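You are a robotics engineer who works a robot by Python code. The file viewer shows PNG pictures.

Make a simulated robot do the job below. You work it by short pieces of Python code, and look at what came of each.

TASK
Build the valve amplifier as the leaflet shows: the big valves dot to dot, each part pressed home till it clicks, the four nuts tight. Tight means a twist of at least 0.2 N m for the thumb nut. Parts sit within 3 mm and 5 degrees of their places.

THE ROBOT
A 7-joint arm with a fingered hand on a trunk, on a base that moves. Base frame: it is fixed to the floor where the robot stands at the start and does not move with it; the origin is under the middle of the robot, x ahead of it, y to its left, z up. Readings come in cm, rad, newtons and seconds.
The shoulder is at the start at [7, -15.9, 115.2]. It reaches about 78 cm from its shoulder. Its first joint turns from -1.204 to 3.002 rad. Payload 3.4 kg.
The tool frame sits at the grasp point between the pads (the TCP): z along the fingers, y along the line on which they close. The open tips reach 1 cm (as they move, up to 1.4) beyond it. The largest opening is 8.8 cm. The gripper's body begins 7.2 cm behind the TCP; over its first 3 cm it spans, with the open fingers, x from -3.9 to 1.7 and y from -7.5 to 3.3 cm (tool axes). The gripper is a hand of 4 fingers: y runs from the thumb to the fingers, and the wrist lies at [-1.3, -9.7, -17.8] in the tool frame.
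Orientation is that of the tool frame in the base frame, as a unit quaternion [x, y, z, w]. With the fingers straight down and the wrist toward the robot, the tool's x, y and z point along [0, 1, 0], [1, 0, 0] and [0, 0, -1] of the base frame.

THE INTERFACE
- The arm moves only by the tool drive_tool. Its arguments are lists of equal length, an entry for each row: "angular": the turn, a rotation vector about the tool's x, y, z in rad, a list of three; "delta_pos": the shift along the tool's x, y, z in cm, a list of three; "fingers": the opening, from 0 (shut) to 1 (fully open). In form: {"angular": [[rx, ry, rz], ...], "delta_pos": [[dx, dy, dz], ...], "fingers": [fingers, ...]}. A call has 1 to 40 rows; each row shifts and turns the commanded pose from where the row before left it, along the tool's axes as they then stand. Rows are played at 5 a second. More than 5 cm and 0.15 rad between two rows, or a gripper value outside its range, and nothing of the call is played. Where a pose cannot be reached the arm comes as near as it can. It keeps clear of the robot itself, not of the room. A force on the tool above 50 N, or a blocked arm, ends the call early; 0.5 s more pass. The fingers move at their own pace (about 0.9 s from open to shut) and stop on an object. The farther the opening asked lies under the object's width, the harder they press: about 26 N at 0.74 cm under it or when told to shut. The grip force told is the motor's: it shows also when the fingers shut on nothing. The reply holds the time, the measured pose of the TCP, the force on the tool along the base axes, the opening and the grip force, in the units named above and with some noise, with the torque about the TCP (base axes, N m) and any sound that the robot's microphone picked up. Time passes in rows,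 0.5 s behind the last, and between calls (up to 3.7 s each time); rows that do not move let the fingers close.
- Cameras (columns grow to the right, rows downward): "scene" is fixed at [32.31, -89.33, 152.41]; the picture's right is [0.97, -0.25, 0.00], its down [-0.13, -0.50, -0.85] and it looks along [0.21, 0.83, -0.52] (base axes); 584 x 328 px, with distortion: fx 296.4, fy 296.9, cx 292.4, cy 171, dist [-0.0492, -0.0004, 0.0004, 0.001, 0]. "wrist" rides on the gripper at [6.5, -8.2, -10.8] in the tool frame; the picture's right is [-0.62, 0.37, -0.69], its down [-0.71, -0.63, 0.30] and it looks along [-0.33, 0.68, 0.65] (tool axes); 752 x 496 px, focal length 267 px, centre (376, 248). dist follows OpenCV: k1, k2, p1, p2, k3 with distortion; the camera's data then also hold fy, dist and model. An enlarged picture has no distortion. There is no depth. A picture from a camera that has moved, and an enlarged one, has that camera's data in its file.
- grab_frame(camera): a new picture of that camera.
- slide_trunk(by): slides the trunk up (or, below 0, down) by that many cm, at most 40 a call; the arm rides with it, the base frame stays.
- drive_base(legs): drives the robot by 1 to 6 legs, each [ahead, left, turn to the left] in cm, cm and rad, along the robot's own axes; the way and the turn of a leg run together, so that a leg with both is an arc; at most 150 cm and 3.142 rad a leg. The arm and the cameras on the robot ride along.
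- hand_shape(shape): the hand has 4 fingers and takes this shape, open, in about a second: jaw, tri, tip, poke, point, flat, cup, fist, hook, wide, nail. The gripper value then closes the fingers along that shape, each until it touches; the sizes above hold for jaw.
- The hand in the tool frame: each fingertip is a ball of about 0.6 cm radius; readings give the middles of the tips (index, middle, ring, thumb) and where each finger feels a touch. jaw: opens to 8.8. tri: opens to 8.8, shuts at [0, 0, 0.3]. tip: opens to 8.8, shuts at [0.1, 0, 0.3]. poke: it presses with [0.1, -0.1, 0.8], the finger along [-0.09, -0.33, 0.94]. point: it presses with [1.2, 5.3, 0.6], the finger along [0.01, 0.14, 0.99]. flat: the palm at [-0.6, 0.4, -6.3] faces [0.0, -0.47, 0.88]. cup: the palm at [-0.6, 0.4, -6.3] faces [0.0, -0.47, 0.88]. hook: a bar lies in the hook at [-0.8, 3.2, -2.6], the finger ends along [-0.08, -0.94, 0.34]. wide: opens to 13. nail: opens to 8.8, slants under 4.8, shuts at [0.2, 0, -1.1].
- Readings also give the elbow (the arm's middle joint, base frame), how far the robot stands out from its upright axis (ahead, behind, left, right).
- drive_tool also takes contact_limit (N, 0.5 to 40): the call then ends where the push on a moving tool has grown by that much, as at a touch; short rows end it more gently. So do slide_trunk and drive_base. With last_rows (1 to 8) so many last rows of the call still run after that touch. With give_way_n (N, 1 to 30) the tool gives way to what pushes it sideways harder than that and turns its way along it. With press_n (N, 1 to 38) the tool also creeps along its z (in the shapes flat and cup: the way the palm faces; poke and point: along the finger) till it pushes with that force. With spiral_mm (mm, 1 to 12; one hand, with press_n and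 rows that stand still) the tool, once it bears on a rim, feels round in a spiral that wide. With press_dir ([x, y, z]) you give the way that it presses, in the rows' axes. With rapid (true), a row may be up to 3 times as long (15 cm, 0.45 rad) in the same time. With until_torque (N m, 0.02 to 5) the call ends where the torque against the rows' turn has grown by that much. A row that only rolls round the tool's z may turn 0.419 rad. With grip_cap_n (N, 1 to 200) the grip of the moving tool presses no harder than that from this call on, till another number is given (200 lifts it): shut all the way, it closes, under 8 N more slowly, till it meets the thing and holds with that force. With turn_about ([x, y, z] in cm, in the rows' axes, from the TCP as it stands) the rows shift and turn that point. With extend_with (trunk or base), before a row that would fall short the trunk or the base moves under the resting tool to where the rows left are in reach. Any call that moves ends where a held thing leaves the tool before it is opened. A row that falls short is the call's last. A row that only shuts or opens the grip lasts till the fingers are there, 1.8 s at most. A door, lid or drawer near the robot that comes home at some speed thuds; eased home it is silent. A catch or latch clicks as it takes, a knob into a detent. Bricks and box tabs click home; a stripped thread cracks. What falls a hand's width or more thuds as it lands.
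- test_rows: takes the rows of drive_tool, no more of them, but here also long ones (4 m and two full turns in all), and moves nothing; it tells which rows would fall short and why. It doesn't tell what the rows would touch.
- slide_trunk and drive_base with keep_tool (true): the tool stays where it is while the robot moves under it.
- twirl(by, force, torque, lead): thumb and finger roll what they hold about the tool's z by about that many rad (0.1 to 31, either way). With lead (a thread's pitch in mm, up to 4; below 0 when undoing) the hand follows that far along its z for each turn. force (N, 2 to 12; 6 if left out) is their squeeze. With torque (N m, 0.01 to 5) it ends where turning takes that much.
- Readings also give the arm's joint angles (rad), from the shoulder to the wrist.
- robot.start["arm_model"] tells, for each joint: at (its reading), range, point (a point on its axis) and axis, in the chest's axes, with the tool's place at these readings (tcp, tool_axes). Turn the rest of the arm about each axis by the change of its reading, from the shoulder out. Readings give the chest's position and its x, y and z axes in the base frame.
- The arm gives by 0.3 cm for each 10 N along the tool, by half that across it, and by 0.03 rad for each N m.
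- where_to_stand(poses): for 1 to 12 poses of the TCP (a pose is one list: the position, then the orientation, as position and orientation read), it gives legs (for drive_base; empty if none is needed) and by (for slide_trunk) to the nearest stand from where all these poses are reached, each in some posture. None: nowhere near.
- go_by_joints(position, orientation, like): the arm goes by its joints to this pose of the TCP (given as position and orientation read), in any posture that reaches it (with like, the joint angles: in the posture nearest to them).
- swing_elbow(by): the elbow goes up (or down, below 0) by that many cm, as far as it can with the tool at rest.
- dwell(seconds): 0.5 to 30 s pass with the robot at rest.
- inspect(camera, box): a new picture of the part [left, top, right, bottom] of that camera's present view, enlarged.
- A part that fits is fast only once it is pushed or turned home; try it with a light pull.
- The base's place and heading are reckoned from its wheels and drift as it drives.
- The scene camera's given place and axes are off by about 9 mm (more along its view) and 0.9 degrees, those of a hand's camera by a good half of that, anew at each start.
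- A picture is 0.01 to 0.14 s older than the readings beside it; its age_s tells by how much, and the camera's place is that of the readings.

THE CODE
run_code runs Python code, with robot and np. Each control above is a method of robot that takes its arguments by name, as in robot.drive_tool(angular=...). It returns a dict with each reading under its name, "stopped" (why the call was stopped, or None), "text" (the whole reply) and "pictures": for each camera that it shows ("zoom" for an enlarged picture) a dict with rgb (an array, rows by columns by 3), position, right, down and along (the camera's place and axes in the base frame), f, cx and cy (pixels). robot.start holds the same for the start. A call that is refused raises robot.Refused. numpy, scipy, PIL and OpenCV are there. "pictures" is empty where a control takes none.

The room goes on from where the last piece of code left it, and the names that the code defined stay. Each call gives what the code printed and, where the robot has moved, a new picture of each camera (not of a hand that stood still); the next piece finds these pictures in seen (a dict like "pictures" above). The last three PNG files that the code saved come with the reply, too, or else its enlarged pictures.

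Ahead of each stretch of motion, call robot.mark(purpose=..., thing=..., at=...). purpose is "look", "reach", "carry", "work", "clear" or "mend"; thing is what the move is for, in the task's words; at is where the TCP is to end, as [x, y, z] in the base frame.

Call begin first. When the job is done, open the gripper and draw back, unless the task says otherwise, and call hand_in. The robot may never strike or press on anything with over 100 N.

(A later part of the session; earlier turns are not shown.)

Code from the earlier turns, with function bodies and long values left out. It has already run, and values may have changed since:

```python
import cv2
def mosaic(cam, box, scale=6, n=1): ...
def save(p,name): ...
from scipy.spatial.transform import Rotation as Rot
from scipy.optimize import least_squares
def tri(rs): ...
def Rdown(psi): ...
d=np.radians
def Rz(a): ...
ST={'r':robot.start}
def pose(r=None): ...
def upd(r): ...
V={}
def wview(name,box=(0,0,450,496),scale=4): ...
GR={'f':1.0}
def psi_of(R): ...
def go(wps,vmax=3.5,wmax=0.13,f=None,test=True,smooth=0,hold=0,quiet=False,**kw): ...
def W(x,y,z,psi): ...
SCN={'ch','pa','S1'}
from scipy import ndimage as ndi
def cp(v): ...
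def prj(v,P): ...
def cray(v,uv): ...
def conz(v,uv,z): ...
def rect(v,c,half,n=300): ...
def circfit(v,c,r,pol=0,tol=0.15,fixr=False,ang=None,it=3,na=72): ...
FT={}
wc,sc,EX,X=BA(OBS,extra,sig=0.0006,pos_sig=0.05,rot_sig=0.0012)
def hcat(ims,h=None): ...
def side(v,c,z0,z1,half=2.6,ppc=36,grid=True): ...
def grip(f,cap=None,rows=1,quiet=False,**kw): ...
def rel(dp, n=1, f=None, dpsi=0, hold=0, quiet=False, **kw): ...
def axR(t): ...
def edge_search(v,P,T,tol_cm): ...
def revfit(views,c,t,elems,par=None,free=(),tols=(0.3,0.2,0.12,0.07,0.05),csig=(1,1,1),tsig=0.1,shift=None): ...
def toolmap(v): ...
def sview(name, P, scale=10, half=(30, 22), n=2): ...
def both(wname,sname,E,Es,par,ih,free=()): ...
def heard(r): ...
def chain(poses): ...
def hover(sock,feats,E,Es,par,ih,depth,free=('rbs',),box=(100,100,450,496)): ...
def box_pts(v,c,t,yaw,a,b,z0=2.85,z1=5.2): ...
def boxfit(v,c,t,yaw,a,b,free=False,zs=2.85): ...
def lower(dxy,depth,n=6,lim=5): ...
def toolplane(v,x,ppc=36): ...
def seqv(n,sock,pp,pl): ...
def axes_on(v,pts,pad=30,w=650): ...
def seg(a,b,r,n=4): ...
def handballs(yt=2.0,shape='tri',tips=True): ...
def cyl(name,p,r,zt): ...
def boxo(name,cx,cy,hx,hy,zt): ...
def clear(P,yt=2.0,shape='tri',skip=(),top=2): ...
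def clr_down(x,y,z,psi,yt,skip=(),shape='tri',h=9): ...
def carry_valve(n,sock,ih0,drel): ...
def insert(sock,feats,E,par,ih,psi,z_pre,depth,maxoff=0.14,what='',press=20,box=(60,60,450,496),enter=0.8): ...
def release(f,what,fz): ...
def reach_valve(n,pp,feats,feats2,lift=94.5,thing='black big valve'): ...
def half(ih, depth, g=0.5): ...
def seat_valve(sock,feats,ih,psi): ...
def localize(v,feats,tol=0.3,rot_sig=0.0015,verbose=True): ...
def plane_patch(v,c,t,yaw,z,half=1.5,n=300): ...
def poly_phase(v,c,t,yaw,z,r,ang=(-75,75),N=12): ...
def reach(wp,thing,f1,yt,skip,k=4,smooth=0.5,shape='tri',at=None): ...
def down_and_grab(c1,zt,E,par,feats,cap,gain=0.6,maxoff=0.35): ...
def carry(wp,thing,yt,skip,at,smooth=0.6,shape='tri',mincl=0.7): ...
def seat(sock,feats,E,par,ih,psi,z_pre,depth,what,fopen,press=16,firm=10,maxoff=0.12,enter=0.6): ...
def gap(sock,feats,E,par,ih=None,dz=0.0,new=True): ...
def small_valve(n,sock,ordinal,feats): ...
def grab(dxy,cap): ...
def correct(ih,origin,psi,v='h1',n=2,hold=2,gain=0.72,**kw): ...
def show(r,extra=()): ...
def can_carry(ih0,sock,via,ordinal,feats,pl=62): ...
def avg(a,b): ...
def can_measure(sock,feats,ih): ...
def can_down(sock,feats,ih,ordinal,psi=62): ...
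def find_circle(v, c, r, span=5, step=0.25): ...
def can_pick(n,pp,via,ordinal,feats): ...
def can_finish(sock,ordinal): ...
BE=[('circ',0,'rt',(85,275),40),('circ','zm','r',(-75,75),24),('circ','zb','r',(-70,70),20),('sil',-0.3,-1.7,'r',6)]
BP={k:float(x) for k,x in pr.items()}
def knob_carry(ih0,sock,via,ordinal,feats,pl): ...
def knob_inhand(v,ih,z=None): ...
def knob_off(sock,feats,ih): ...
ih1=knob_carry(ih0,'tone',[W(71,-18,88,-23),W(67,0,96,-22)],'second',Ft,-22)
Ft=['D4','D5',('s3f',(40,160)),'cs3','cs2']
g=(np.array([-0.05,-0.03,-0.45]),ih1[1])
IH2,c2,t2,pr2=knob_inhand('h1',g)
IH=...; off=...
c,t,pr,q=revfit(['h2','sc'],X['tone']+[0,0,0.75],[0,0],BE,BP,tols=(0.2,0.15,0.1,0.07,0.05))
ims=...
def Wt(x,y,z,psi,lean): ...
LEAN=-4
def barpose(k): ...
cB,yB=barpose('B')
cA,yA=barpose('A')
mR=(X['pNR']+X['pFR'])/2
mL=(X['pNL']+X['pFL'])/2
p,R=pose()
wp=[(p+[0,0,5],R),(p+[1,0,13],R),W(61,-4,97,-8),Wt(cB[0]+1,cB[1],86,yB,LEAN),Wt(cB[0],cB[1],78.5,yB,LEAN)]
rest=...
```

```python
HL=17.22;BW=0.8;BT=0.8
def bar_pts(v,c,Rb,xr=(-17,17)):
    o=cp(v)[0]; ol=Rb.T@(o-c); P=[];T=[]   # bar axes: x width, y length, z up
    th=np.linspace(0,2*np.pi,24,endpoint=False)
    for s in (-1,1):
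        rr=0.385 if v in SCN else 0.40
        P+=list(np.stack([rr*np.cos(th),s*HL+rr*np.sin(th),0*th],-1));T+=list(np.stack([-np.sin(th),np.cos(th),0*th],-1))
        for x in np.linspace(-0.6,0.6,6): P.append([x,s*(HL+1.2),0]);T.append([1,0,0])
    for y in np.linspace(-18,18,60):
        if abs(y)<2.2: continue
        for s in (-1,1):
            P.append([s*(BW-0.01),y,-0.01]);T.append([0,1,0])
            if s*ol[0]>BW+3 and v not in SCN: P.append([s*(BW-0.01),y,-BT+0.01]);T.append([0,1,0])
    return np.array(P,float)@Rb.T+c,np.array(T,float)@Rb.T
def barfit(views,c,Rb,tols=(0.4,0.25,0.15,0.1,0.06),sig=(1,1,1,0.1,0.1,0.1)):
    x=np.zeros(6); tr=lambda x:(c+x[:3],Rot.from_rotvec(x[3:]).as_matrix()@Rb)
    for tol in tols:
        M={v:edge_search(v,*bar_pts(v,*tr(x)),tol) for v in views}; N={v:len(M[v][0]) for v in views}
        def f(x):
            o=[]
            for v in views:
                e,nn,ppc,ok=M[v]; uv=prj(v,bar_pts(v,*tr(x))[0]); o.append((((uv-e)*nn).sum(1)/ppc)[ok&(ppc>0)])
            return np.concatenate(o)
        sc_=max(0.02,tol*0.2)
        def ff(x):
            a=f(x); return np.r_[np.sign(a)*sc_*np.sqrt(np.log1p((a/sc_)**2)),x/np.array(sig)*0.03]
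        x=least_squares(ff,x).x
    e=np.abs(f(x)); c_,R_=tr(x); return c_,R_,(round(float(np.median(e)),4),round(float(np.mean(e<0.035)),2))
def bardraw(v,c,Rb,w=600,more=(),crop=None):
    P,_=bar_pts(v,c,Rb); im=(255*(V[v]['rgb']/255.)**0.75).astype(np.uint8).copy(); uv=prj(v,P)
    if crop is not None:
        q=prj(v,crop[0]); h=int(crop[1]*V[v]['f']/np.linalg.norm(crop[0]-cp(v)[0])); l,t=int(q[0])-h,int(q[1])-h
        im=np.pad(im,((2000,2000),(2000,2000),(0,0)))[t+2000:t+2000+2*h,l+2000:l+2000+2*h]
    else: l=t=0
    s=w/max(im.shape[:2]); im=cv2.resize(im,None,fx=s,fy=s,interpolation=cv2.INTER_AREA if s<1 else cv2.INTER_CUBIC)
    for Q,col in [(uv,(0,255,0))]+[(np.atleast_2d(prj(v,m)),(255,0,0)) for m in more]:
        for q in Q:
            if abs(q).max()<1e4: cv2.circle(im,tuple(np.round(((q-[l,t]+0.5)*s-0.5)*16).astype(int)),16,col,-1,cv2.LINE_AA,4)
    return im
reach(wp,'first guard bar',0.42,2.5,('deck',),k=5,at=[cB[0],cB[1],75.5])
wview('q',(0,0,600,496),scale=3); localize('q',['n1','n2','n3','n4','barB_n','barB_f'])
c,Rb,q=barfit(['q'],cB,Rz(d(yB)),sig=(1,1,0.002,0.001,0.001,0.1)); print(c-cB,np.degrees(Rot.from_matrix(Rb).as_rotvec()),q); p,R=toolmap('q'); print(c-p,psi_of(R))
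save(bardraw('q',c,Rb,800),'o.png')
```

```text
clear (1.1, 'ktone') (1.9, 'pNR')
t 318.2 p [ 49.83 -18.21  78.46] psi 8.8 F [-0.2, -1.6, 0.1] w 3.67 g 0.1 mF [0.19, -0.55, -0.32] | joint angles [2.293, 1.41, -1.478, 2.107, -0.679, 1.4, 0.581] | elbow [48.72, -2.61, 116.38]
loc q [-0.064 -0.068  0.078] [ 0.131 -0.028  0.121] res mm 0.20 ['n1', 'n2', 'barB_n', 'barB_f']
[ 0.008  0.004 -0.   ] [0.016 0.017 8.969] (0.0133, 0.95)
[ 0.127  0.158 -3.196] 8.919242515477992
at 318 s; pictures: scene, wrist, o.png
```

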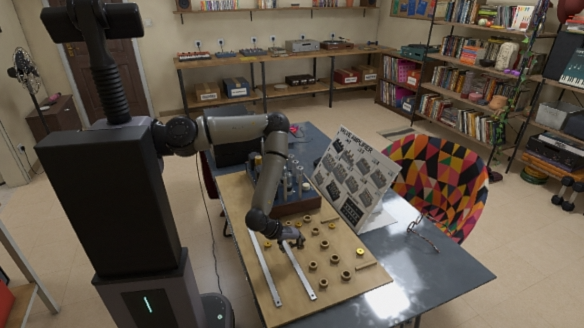

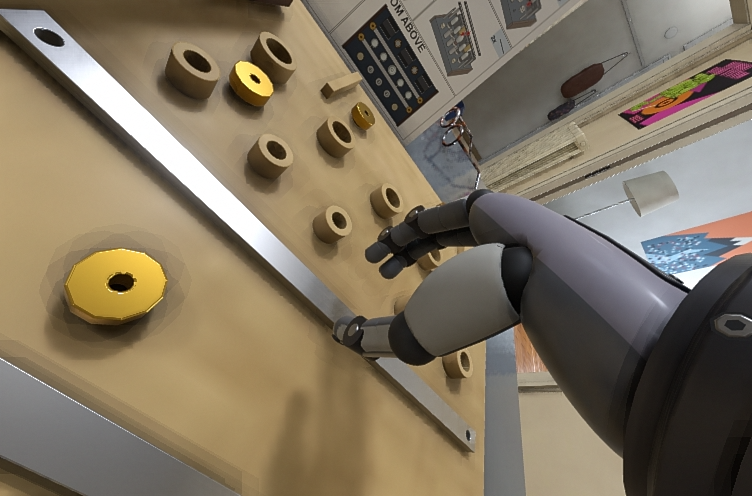

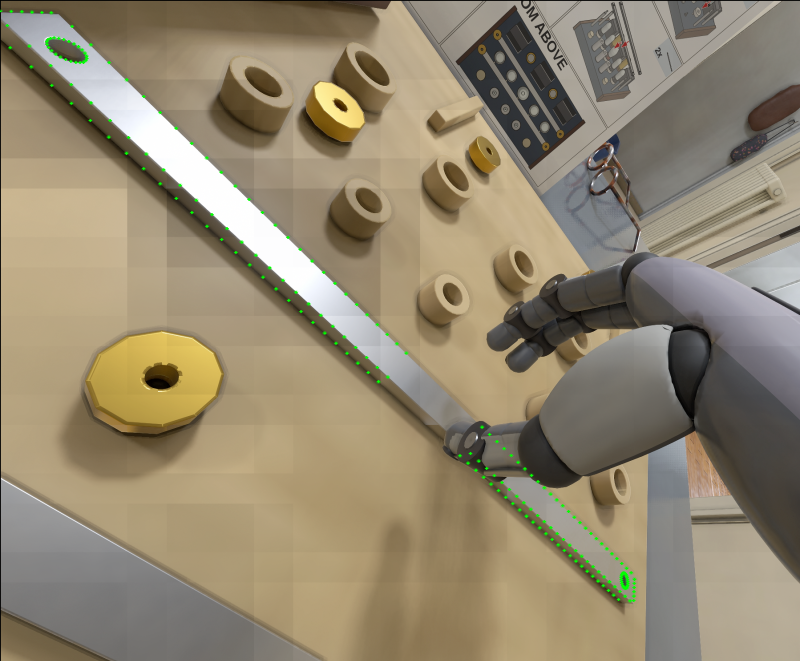

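```python
def touch_board(dxy,zfast=76.2,extra=1.3):
    p,R=toolmap('q')
    rel([dxy[0],dxy[1],zfast-p[2]],n=3,quiet=True)
    r=rel([0,0,-extra],n=7,contact_limit=2.0); print(r.get('touch'),r['fingertips']); return r
r=touch_board([0.1,0.1])
wview('p2',(0,0,600,496),scale=3); localize('p2',['n1','n2','n3','n4','barB_n'])
c,Rb,q=barfit(['p2'],cB,Rz(d(yB)),sig=(1,1,0.002,0.001,0.001,0.1)); p,R=toolmap('p2'); print(c-cB,q,'tool',p,'bar in tool',R.T@(c-p))
print('tips z',[(p+R@np.array(t))[2].round(2) for t in r['fingertips']])
sview('sc',cB); save(hcat([bardraw('p2',c,Rb,500,crop=(c,4)),bardraw('sc',c,Rb,500,crop=(c,6))]),'o.png')
```

```text
t 321.6 p [ 49.99 -18.03  75.35] psi 8.8 F [0.2, -0.2, -0.3] w 3.66 g 0.0 STOP stopped in row 6: the force on the tool changed by as much as was aske
None [[0.7, 2.41, 0.31], [-0.73, 2.46, 0.38], [-2.11, -0.63, -4.59], [-0.02, -2.5, 0.19]]
loc p2 [-0.032 -0.01   0.081] [ 0.102 -0.039  0.103] res mm 0.17 ['n1', 'n2', 'n3', 'barB_n']
[ 0.005  0.023 -0.   ] (0.0106, 0.94) tool [ 49.986 -18.03   75.36 ] bar in tool [-0.067 -0.076 -0.007]
tips z [np.float64(75.23), np.float64(75.15), np.float64(79.88), np.float64(74.99)]
at 322 s; pictures: scene, wrist, o.png
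```

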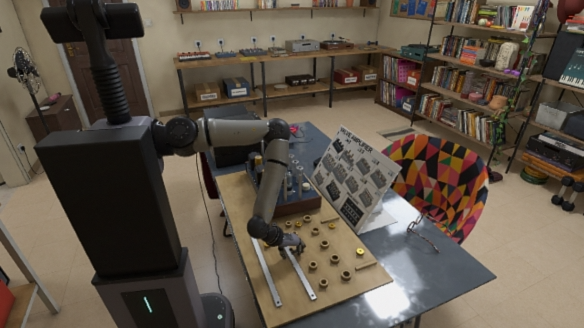

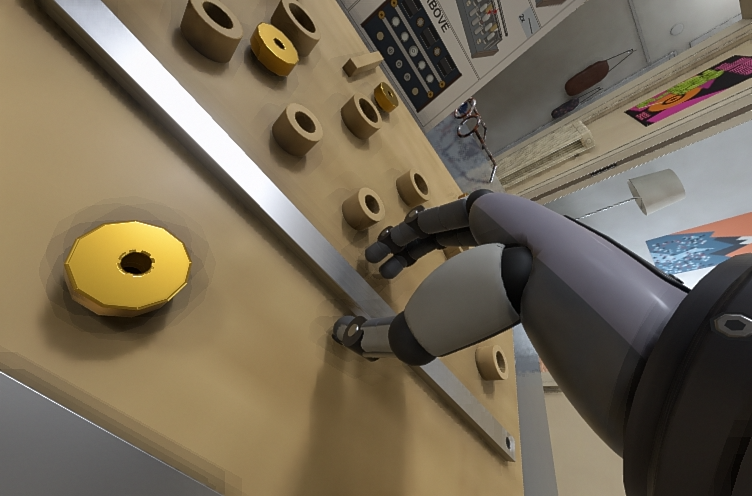

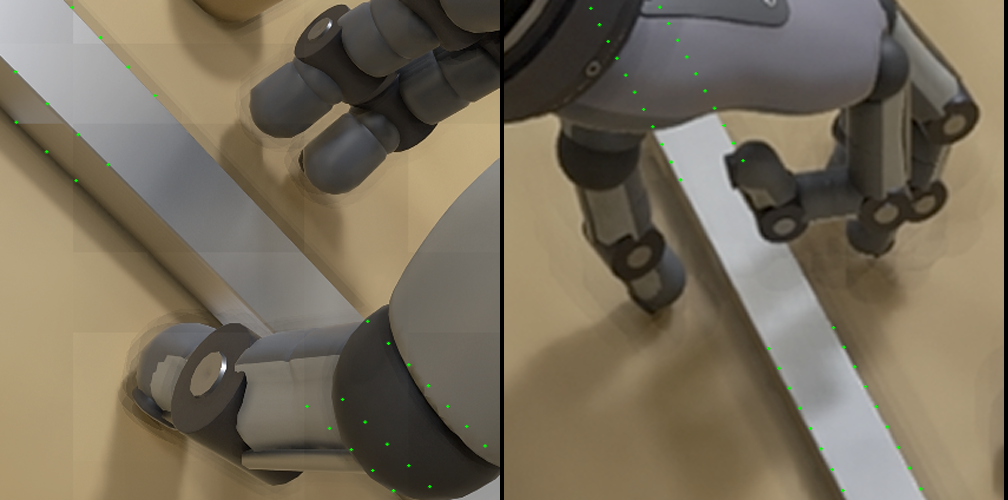

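```python
r=grab([-0.05,-0.06],22); print(r.get('touch'))
robot.mark(purpose='carry',thing='first guard bar',at=[float(mR[0]),float(mR[1]),92.8])
r=rel([0,0,3.2],n=4,hold=2); print(r.get('touch'),r['fingertips'])
wview('g',(0,0,600,496),scale=3); localize('g',['n1','n2','n3','n4']); V['sb']=mosaic('scene',[255,205,330,305],scale=8); SCN.add('sb')
p,R=toolmap('g'); c,Rb,q=barfit(['g'],p+R@np.array([0,-0.05,0]),Rz(d(yB)),tols=(0.9,0.6,0.4,0.25,0.15,0.1,0.06)); print(q,R.T@(c-p),np.degrees(Rot.from_matrix(Rb).as_rotvec()))
c,Rb,q=barfit(['g','sb'],c,Rb); print(q,R.T@(c-p),np.degrees(Rot.from_matrix(Rb).as_rotvec()))
save(hcat([bardraw('g',c,Rb,700),bardraw('sb',c,Rb,580)]),'o.png')
```

```text
t 323.8 p [ 49.88 -17.95  75.73] psi 9.1 F [-0.3, 2.3, 7.7] w 0.89 g 21.8 mF [-0.48, 1.66, 6.97] | fingertips [[0.59, 0.69, 0.29], [-1.18, 1.19, 0.43], [-2.07, -0.66, -5.13], [-0.03, -0.93, 0.09]]
[[0.8, 0.82, 0.95], [-1.5, 0.93, 0.84], None, [-0.11, -0.6, 0.25]]
t 325.0 p [ 49.94 -18.03  77.09] psi 9.0 F [0.7, -0.2, -0.1] w 0.02 g 15.3 STOP stopped in row 4: the held thing left the tool; the commanded pose is 
None [[0.78, 0.43, 0.33], [-0.86, 0.37, 0.22], [-2.05, -0.64, -4.74], [0.02, -0.16, 0.23]]
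loc g [ 0.009 -0.014 -0.001] [-0.    -0.002  0.097] res mm 0.05 ['n1', 'n2']
Traceback (most recent call last):
  File "code99", line 6, in <module>
    p,R=toolmap('g'); c,Rb,q=barfit(['g'],p+R@np.array([0,-0.05,0]),Rz(d(yB)),tols=(0.9,0.6,0.4,0.25,0.15,0.1,0.06)); print(q,R.T@(c-p),np.degrees(Rot.from_matrix(Rb).as_rotvec()))
                             ~~~~~~^^^^^^^^^^^^^^^^^^^^^^^^^^^^^^^^^^^^^^^^^^^^^^^^^^^^^^^^^^^^^^^^^^^^^^^^^^^^^^^^^
  File "code97", line 28, in barfit
    x=least_squares(ff,x).x
      ~~~~~~~~~~~~~^^^^^^
  File "code97", line 27, in ff
    a=f(x); return np.r_[np.sign(a)*sc_*np.sqrt(np.log1p((a/sc_)**2)),x/np.array(sig)*0.03]
  File "code97", line 23, in f
    e,nn,ppc,ok=M[v]; uv=prj(v,bar_pts(v,*tr(x))[0]); o.append((((uv-e)*nn).sum(1)/ppc)[ok&(ppc>0)])
                                                                  ~~^~
ValueError: operands could not be broadcast together with shapes (164,2) (216,2)
at 325 s; pictures: scene, wrist, 3503_zoom.png, 3504_zoom.png, 3505_zoom.png
```

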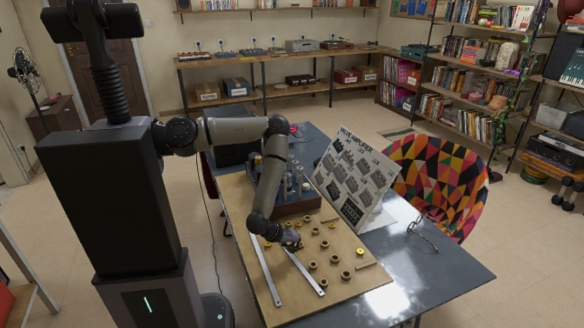

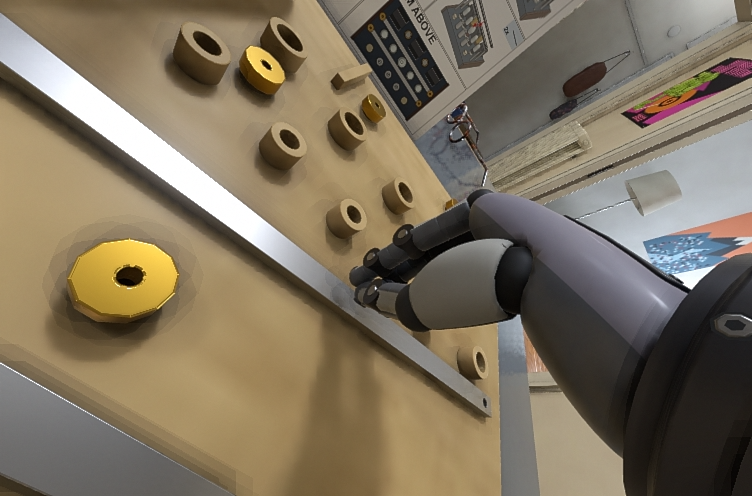

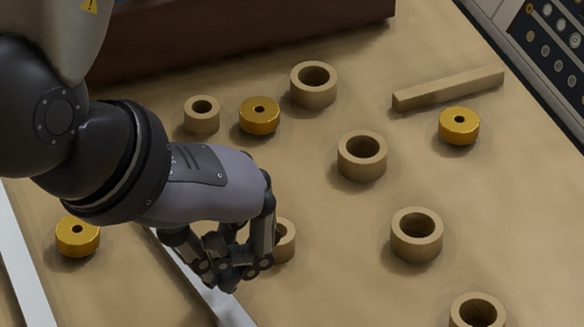

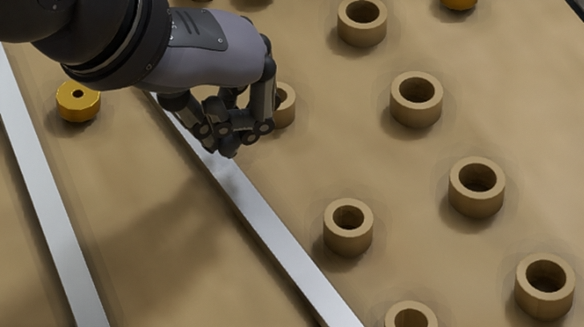

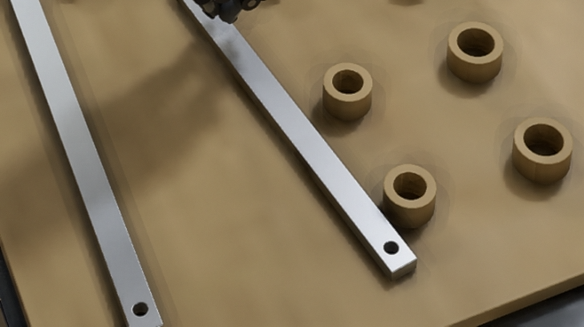

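```python
def bar_pts(v,c,Rb):
    P=[];T=[]
    th=np.linspace(0,2*np.pi,24,endpoint=False)
    for s in (-1,1):
        rr=0.385 if v in SCN else 0.40
        P+=list(np.stack([rr*np.cos(th),s*HL+rr*np.sin(th),0*th],-1));T+=list(np.stack([-np.sin(th),np.cos(th),0*th],-1))
        for x in np.linspace(-0.6,0.6,6): P.append([x,s*(HL+1.2),0]);T.append([1,0,0])
    for y in np.linspace(-18,18,60):
        if abs(y)<2.2: continue
        for s in (-1,1): P.append([s*(BW-0.01),y,-0.01]);T.append([0,1,0])
        if v not in SCN: P.append([-(BW-0.01),y,-BT+0.01]);T.append([0,1,0])
    return np.array(P,float)@Rb.T+c,np.array(T,float)@Rb.T
nh=find_circle('sb',np.array([55,-35,75.36]),0.39,span=3); nh=circfit('sb',nh,0.39,1)[0]; print(nh)
e1,e2=conz('g',(3*100,3*75),75.36),conz('g',(3*280,3*220),75.36); u=e1-e2; u/=np.linalg.norm(u); yw=np.degrees(np.arctan2(-u[0],u[1])); print(yw)
c,Rb,q=barfit(['g','sb'],nh+u*HL,Rz(d(yw)),tols=(0.9,0.6,0.4,0.25,0.15,0.1,0.06),sig=(1,1,0.002,0.001,0.001,0.1)); print(c,np.degrees(Rot.from_matrix(Rb).as_rotvec()),q)
cB,yB=c,np.degrees(Rot.from_matrix(Rb).as_rotvec())[2]
X['barB_n']=c-Rb[:,1]*HL; X['barB_f']=c+Rb[:,1]*HL; print(X['barB_n'],X['barB_f'])
save(hcat([bardraw('g',c,Rb,600),bardraw('sb',c,Rb,500)]),'o.png')
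```

```text
[ 55.261 -34.534  75.36 ]
17.716588074364235
[ 50.123 -18.099  75.36 ] [-0.049 -0.001 17.372] (0.0164, 0.84)
[ 55.265 -34.533  75.375] [44.982 -1.664 75.346]
at 325 s; pictures: o.png
```

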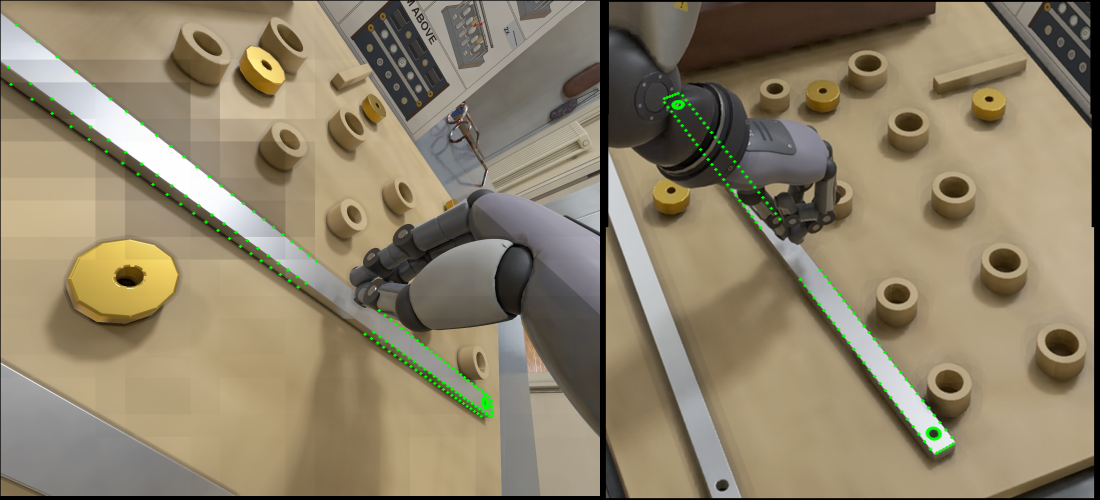

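```python
robot.mark(purpose='mend',thing='first guard bar, which slipped',at=[float(cB[0]),float(cB[1]),75.0])
r=go([W(cB[0],cB[1],79.0,yB)],vmax=1.5,wmax=0.08,f=0.3,quiet=True)
r=upd(robot.hand_shape(shape='nail')); GR['f']=1.0; show(r,['fingertips'])
r=rel([0,0,-1.2],n=2,f=0.31,hold=3); print(r['fingertips'])
wview('q',(0,0,600,496),scale=3); localize('q',['n1','n2','n3','n4','barB_n']); sview('sc',cB+[0,0,2])
p,R=toolmap('q'); print(p,psi_of(R),R.T@(cB-p))
save(hcat([bardraw('q',cB,Rb,550,crop=(p,4.5)),bardraw('sc',cB,Rb,550,crop=(p+[0,0,2],7))]),'o.png')
```

```text
t 327.3 p [ 49.98 -18.18  79.07] psi 17.2 F [0.6, -0.2, -1.2] w 8.41 g 0.0 | fingertips [[0.12, 4.52, 0.33], [-0.84, -0.36, -3.67], [-2.05, -0.64, -4.74], [0.0, -5.03, 0.16]]
t 328.9 p [ 50.07 -18.18  77.94] psi 17.2 F [-0.5, -0.1, -0.5] w 2.75 g 0.1 mF [0.12, 0.08, -0.49]
[[0.18, 1.86, -1.05], [-0.78, -0.36, -3.88], [-2.05, -0.64, -4.74], [0.14, -2.08, -1.09]]
loc q [ 0.013 -0.17   0.006] [ 0.041 -0.001 -0.044] res mm 0.03 ['n1', 'n2', 'barB_n']
[ 50.018 -18.195  77.921] 16.955499674715483 [0.062 0.128 2.561]
at 329 s; pictures: scene, wrist, o.png
```

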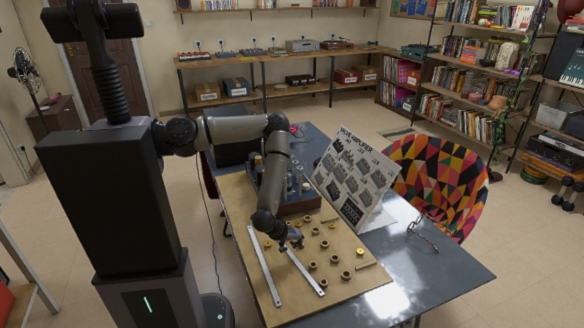

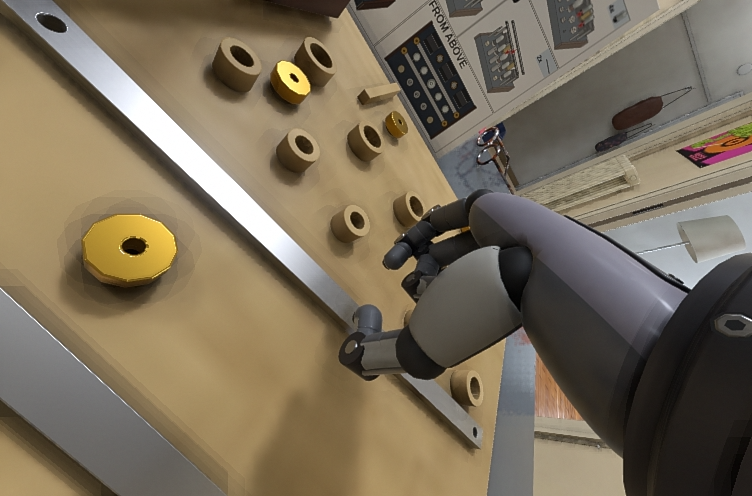

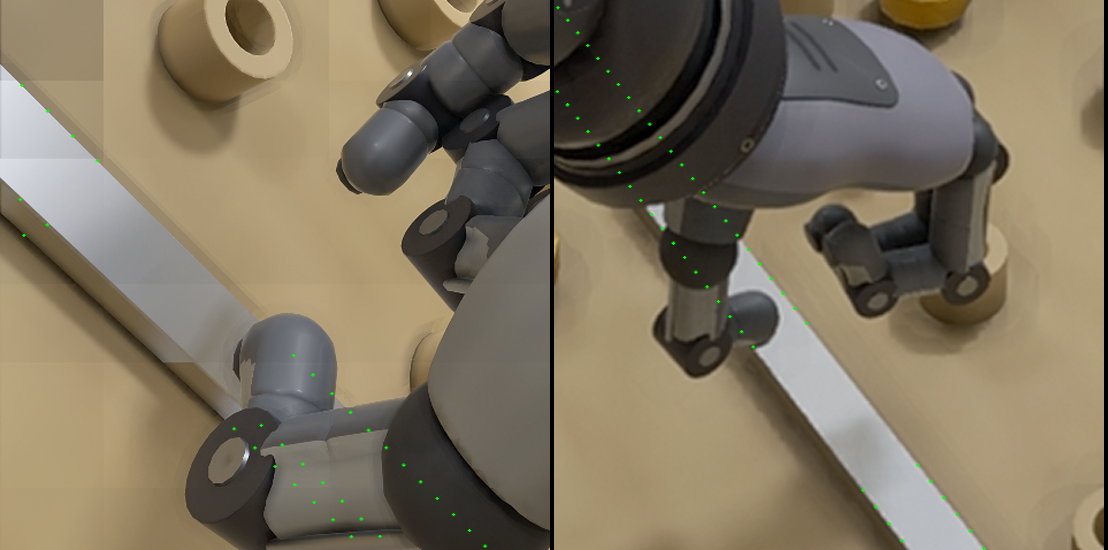

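```python
def nail_down(target,zs=74.6):
    p,R=toolmap('q'); ft=np.array(ST['r']['fingertips']); mid=(ft[0]+ft[3])/2
    dl=np.array([target[0],target[1],zs+1.0])-(p+R@mid); print('move',dl)
    rel([dl[0]*0.8,dl[1]*0.8,dl[2]],n=3,hold=1,quiet=True)
    r=grip(GR['f'],rows=4,press_n=3); print(r.get('touch')); return r
r=nail_down(cB)
wview('p2',(0,0,600,496),scale=3); localize('p2',['n1','n2','n3','n4','barB_n']); p,R=toolmap('p2'); print(p,R.T@(cB-p))
r=grip(0,cap=6,rows=4,press_n=3); print(r.get('touch'))
wview('g',(0,0,600,496),scale=3); localize('g',['n1','n2','n3','n4']); p,R=toolmap('g'); sview('sc',cB+[0,0,2])
c,Rb,q=barfit(['g'],cB,Rz(d(yB))); print(q,c-cB,R.T@(c-p),np.degrees(Rot.from_matrix(Rb).as_rotvec()))
save(hcat([bardraw('g',c,Rb,500,crop=(c,4.5)),bardraw('sc',c,Rb,500,crop=(c+[0,0,2],7))]),'o.png')
```

```text
move [ 0.258 -0.024 -3.391]
t 331.2 p [ 50.37 -18.29  74.19] psi 17.2 F [-0.3, 0.7, 0.2] w 2.79 g 0.1 mF [0.14, -0.02, -0.14] | fingertips [[0.1, 1.99, -1.12], [-0.78, -0.36, -3.88], [-2.05, -0.64, -4.74], [0.13, -2.0, -1.15]]
None
loc p2 [-0.028 -0.152 -0.055] [ 0.123 -0.047  0.095] res mm 0.08 ['n1', 'n2', 'n3', 'barB_n']
[ 50.309 -18.274  74.182] [ 0.222 -0.124 -1.179]
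t 333.5 p [ 50.29 -18.18  74.23] psi 17.2 F [-1.1, -0.4, 2.2] w 1.08 g 6.2 mF [-1.65, 0.07, 3.55] | fingertips [[0.31, 0.93, -1.02], [-0.71, -0.25, -4.79], [-2.1, -0.54, -5.44], [0.21, -1.42, -1.11]]
[[0.15, 0.65, -0.73], None, None, [0.09, -0.96, -0.69]]
loc g [-0.141 -0.123  0.003] [0.012 0.04  0.022] res mm 0.17 ['n1', 'n2', 'n3']
(0.0053, 0.93) [ 0.094 -0.334 -0.129] [-0.133 -0.041 -1.061] [ 0.     0.24  17.393]
at 334 s; pictures: scene, wrist, o.png
```

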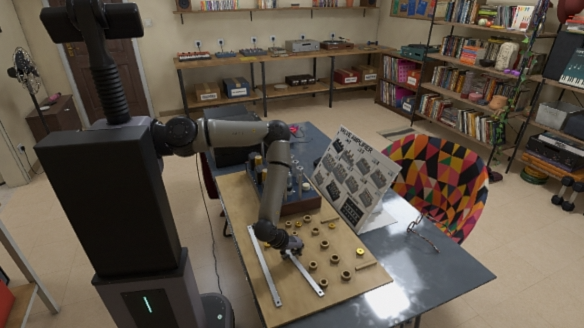

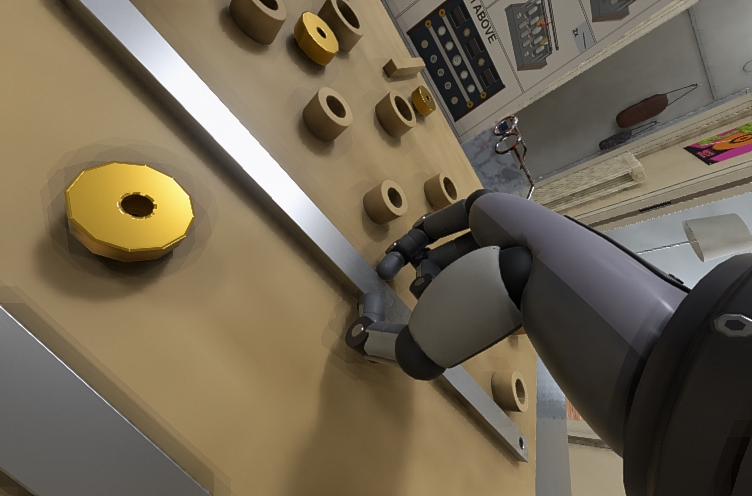

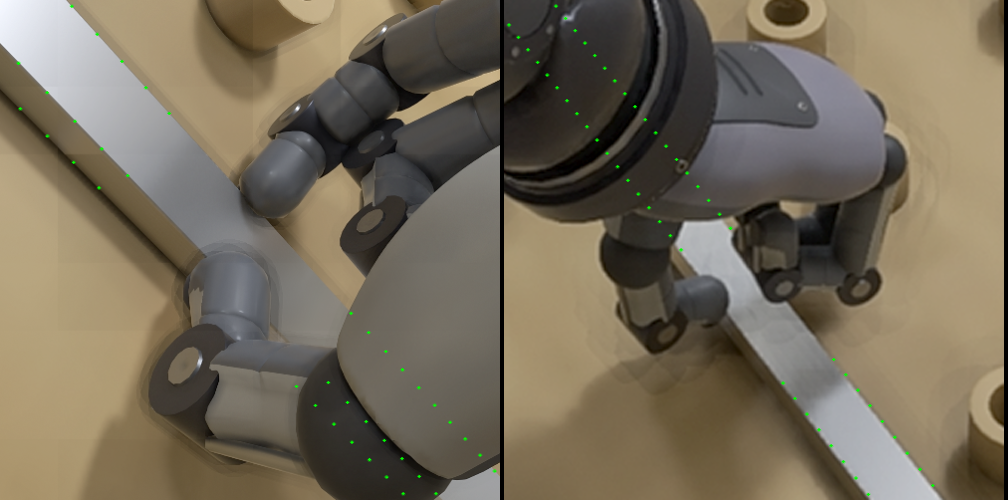

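```python
robot.mark(purpose='carry',thing='first guard bar',at=[float(mR[0]),float(mR[1]),91.6])
r=rel([0,0,3.2],n=4,hold=3,grip_cap_n=9); print(r.get('touch'),r['fingertips'])
def barsee(c0,Rb0,feats,sbox,tols=(0.9,0.6,0.4,0.25,0.15,0.1,0.06)):
    wview('g',(0,0,600,496),scale=3); localize('g',feats); V['sb']=mosaic('scene',sbox,scale=8,n=2)
    p,R=toolmap('g'); c,Rb,q=barfit(['g'],p+R@c0,R@Rb0,tols=tols); print(' wrist',q,R.T@(c-p),np.degrees(Rot.from_matrix(Rb).as_euler('xyz')))
    c,Rb,q=barfit(['g','sb'],c,Rb,tols=(0.3,0.2,0.15,0.1,0.06)); print(' both',q,R.T@(c-p),np.degrees(Rot.from_matrix(Rb).as_euler('xyz')))
    return c,Rb,R.T@(c-p),R.T@Rb
RB0=Rdown(0).T
c,Rb,bc,bR=barsee(np.array([0.1,-0.15,-1.1]),RB0,['n1','n2','n3','n4'],[255,205,335,305])
save(hcat([bardraw('g',c,Rb,600),bardraw('sb',c,Rb,500)]),'o.png')
```

```text
t 335.0 p [ 50.35 -18.16  77.03] psi 17.2 F [-0.2, -0.4, -0.8] w 0.83 g 8.8 mF [-0.08, 0.12, -0.95]
[[-0.12, 0.56, -0.49], None, None, [-0.22, -1.09, -0.37]] [[0.3, 0.97, -0.97], [-0.68, -0.18, -4.93], [-2.11, -0.24, -5.46], [0.09, -1.59, -1.06]]
loc g [-0.099 -0.077  0.054] [0.011 0.007 0.069] res mm 0.09 ['n1', 'n2', 'n3']
 wrist (0.0225, 0.67) [3.243 5.175 6.37 ] [-45.154  15.907 -41.27 ]
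 both (0.0324, 0.52) [3.201 5.335 6.451] [-47.062  18.887 -46.545]
at 335 s; pictures: scene, wrist, o.png
```

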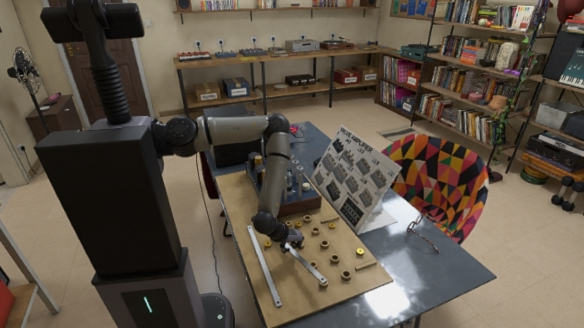

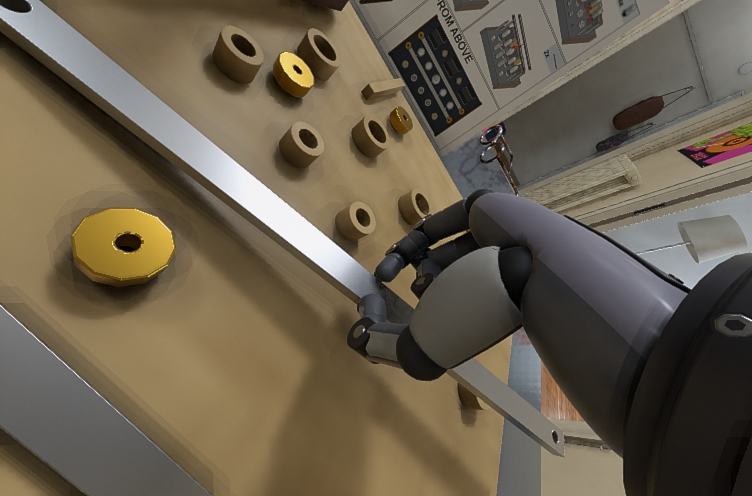

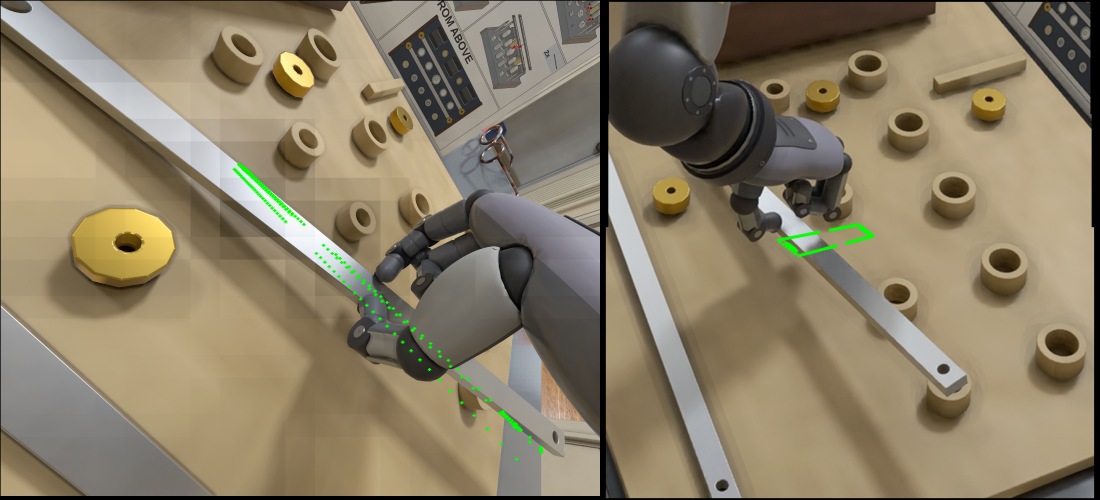

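```python
sw=V['sb']['rgb'].shape; s=500/max(sw[:2])
nh,e=tri([cray('g',(556*3,437*3)),cray('sb',((943-604)/s,369/s))]); print(nh,e)
def on_ray_at(v,uv,P,L):
    o,dd=cray(v,uv); b=(o-P)@dd; cc=(o-P)@(o-P)-L*L; return o+dd*(-b+np.sqrt(b*b-cc))
fh=on_ray_at('g',(13*3,5*3),nh,2*HL); print(fh)
def barR(nh,fh,roll=0):
    u=(fh-nh)/np.linalg.norm(fh-nh); x=np.cross(u,[0,0,1.]);x/=np.linalg.norm(x); return np.array([x,u,np.cross(x,u)]).T@Rot.from_rotvec([0,roll,0]).as_matrix()
c,Rb,q=barfit(['g','sb'],(nh+fh)/2,barR(nh,fh),tols=(0.25,0.15,0.1,0.06),sig=(0.3,0.3,0.3,0.02,0.1,0.02)); p,R=toolmap('g')
print(q,c,R.T@(c-p),np.degrees(Rot.from_matrix(Rb).as_euler('yxz')),'ends',c-Rb[:,1]*HL,c+Rb[:,1]*HL)
save(hcat([bardraw('g',c,Rb,700),bardraw('sb',c,Rb,580)]),'o.png')
```

```text
[ 55.776 -34.137  80.672] [np.float64(0.054382383694819555), np.float64(0.05438238369480559)]
[44.094 -2.144 75.57 ]
(0.0188, 0.68) [ 49.977 -18.108  78.128] [ 0.165 -0.267 -1.005] [-3.647 -8.352 20.032] ends [ 55.813 -34.114  80.629] [44.141 -2.101 75.626]
at 335 s; pictures: o.png
```

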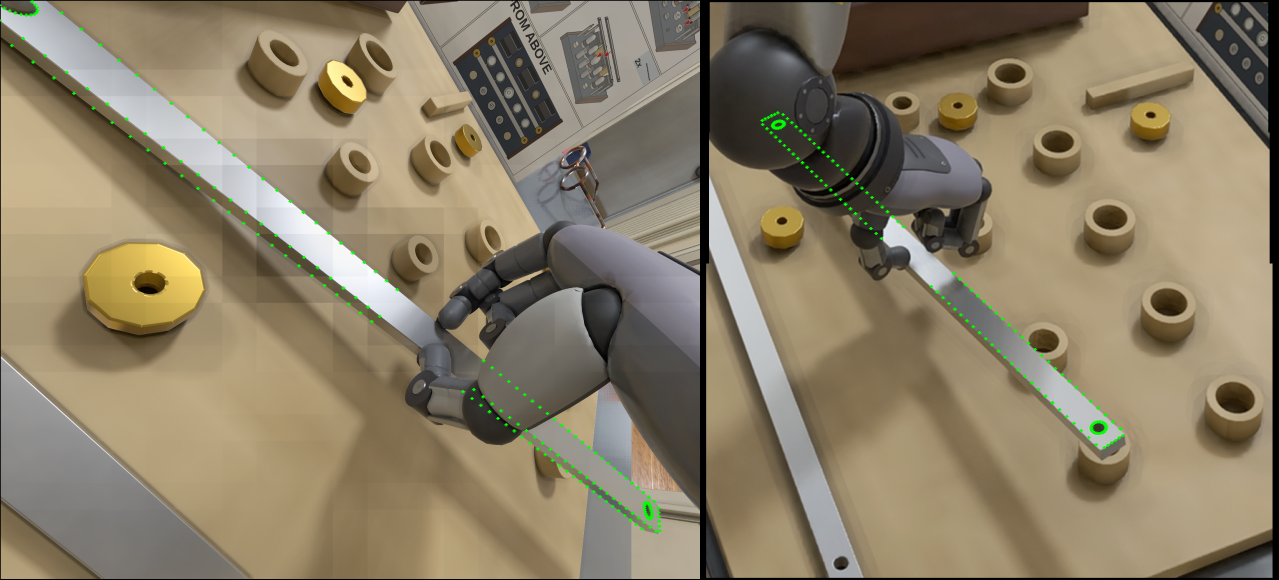

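```python
robot.mark(purpose='mend',thing='first guard bar: rest its end on a holder for a three-finger grip',at=[51.2,-20.4,75.3])
H=X['cap2'].copy(); yw=29.0; ct=H+13*np.array([-np.sin(d(yw)),np.cos(d(yw)),0]); print(ct)
bc,bR=R.T@(c-p),R.T@Rb
r=rel([ct[0]-c[0],ct[1]-c[1],-0.3],n=6,dpsi=yw-20.03,hold=2); print(r.get('touch'))
def barsee(c0,Rb0,feats,sbox,tols=(0.5,0.35,0.25,0.15,0.1,0.06),sig=(0.3,0.3,0.3,0.03,0.05,0.03),verbose=True):
    wview('g',(0,0,620,496),scale=3); localize('g',feats); V['sb']=mosaic('scene',sbox,scale=8,n=2)
    p,R=toolmap('g'); best=None; c0=p+R@c0; R0=R@Rb0
    # coarse search over pitch and yaw about the grip, by edge strength in both pictures
    def score(c,Rb):
        s=0
        for v in ('g','sb'):
            P,T=bar_pts(v,c,Rb); o,Rc,pp=cp(v); ok=((P-o)@Rc[:,2])>1; uv=prj(v,P); tt=prj(v,P+0.01*T)-uv; tt/=np.linalg.norm(tt,axis=1)[:,None]+1e-9
            gx,gy=GRAD[v]; hh,ww=gx.shape; ok&=(uv[:,0]>0)&(uv[:,0]<ww-1)&(uv[:,1]>0)&(uv[:,1]<hh-1); i,j=uv[ok,1].astype(int),uv[ok,0].astype(int); t_=tt[ok]
            s+=np.clip(np.abs(-gx[i,j]*t_[:,1]+gy[i,j]*t_[:,0])-np.abs(gx[i,j]*t_[:,0]+gy[i,j]*t_[:,1]),0,0.25).sum()
        return s
    GRAD={}
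    for v in ('g','sb'):
        g=np.sqrt(V[v]['rgb'].astype(float)+6).mean(2); GRAD[v]=(ndi.gaussian_filter(g,2.5,order=(0,1)),ndi.gaussian_filter(g,2.5,order=(1,0)))
    cand=[(score(c0,R0@Rot.from_euler('xz',[a,b],degrees=True).as_matrix()),a,b) for a in np.arange(-7,7.1,0.5) for b in np.arange(-7,7.1,0.4)]
    s_,a,b=max(cand); R1=R0@Rot.from_euler('xz',[a,b],degrees=True).as_matrix()
    c,Rb,q=barfit(['g','sb'],c0,R1,tols=tols[1:],sig=sig); e=np.degrees(Rot.from_matrix(Rb).as_euler('yxz'))
    print(' bar',q,'coarse',a,round(b,1),'centre',c,'in tool',R.T@(c-p),'roll,pitch,yaw',e)
    save(hcat([bardraw('g',c,Rb,600),bardraw('sb',c,Rb,480)]),'o.png')
    return c,Rb,R.T@(c-p),R.T@Rb
FB=['n1','n2','n3','n4']
c,Rb,bc,bR=barsee(bc,bR,FB,[255,205,335,305]); print('holder in bar frame',Rb.T@(H-c),Rb.T@(X['cap1']-c),Rb.T@(X['n1']-c))
```

```text
[ 50.851 -20.397  84.04 ]
t 336.7 p [ 51.39 -20.5   77.06] psi 26.2 F [-0.6, -0.8, -2.2] w 0.81 g 8.8 mF [0.05, 0.16, -1.18]
[[-0.1, 0.51, -0.47], None, None, [-0.22, -1.19, -0.53]]
loc g [-0.031 -0.079 -0.036] [-0.016  0.018 -0.045] res mm 0.03 ['n1', 'n2']
 bar (0.0205, 0.63) coarse 0.0 -0.2 centre [ 51.064 -20.445  78.05 ] in tool [ 0.147 -0.234 -1.005] roll,pitch,yaw [-2.111 -8.081 28.866]
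holder in bar frame [  0.019 -13.569   4.126] [ 2.612 -6.575  5.026] [-2.717 12.084 -0.264]
at 337 s; pictures: scene, wrist, o.png
```

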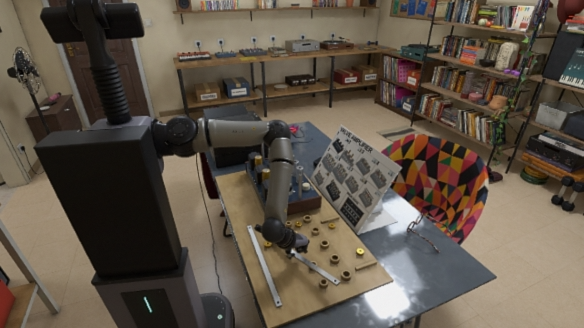

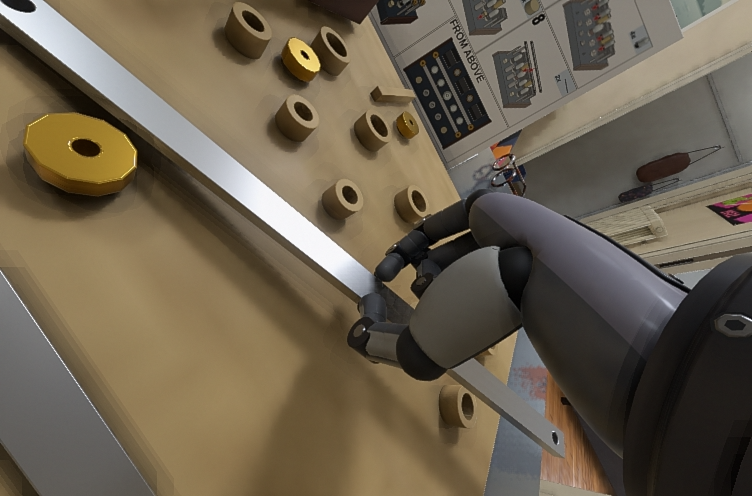

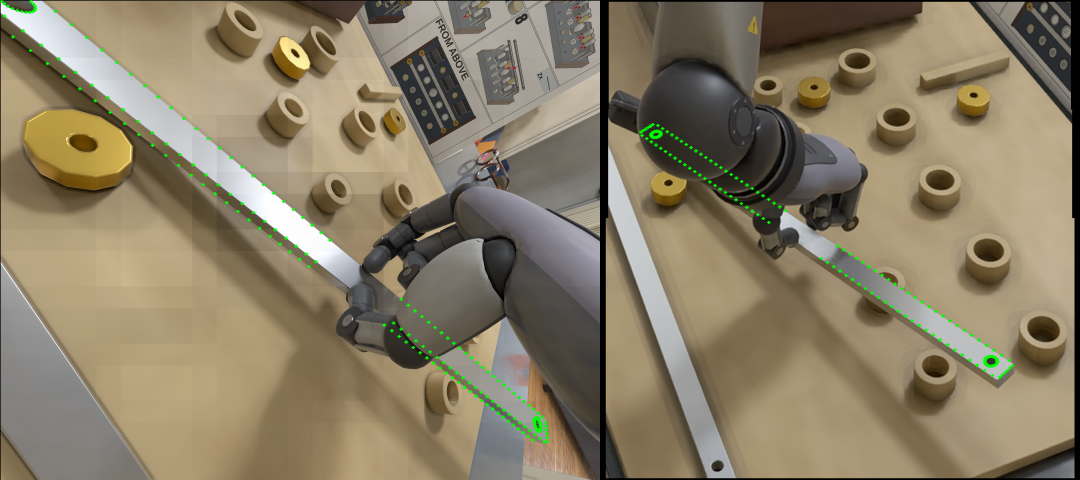

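```python
r=rel([0,0,-2.1],n=6,contact_limit=1.5)
r=grip(0.3)
p,R=pose()
r=go([W(c[0],c[1],80.6,29)],vmax=1.8,f=0.3,quiet=True)
r=upd(robot.hand_shape(shape='tri')); GR['f']=1.0
r=rel([0,0,-1.4],n=2,f=0.38,hold=3)
p,R=pose(); Rg=Rz(d(28.9))@Rot.from_euler('x',-3.05,degrees=True).as_matrix(); cg=np.array([c[0],c[1],76.38])
c,Rb,bc,bR=barsee(R.T@(cg-p),R.T@Rg,FB,[255,205,335,305])
```

```text
t 338.6 p [ 51.46 -20.5   75.43] psi 26.1 F [0.3, -1.5, 0.4] w 0.86 g 9.3 STOP stopped in row 6: the force on the tool changed by as much as was aske
t 339.9 p [ 51.43 -20.52  75.45] psi 26.1 F [-0.9, -0.2, 0.5] w 2.55 g 0.1 mF [-0.18, 0.06, 0.19] | fingertips [[0.11, 1.87, -1.04], [-0.75, -0.32, -4.17], [-2.08, -0.63, -4.71], [0.07, -1.99, -1.14]]
t 343.8 p [ 51.11 -20.25  79.09] psi 28.9 F [0.2, 0.0, 0.0] w 3.24 g 0.2 mF [0.05, 0.2, 0.19]
loc g [-0.04  -0.111  0.066] [ 0.012 -0.027  0.054] res mm 0.05 ['n1', 'n2']
 bar (0.0199, 0.86) coarse 0.5 -1.4 centre [ 51.176 -20.322  76.355] in tool [-0.114  0.049  2.799] roll,pitch,yaw [-0.298 -3.052 26.667]
at 344 s; pictures: scene, wrist, o.png
```

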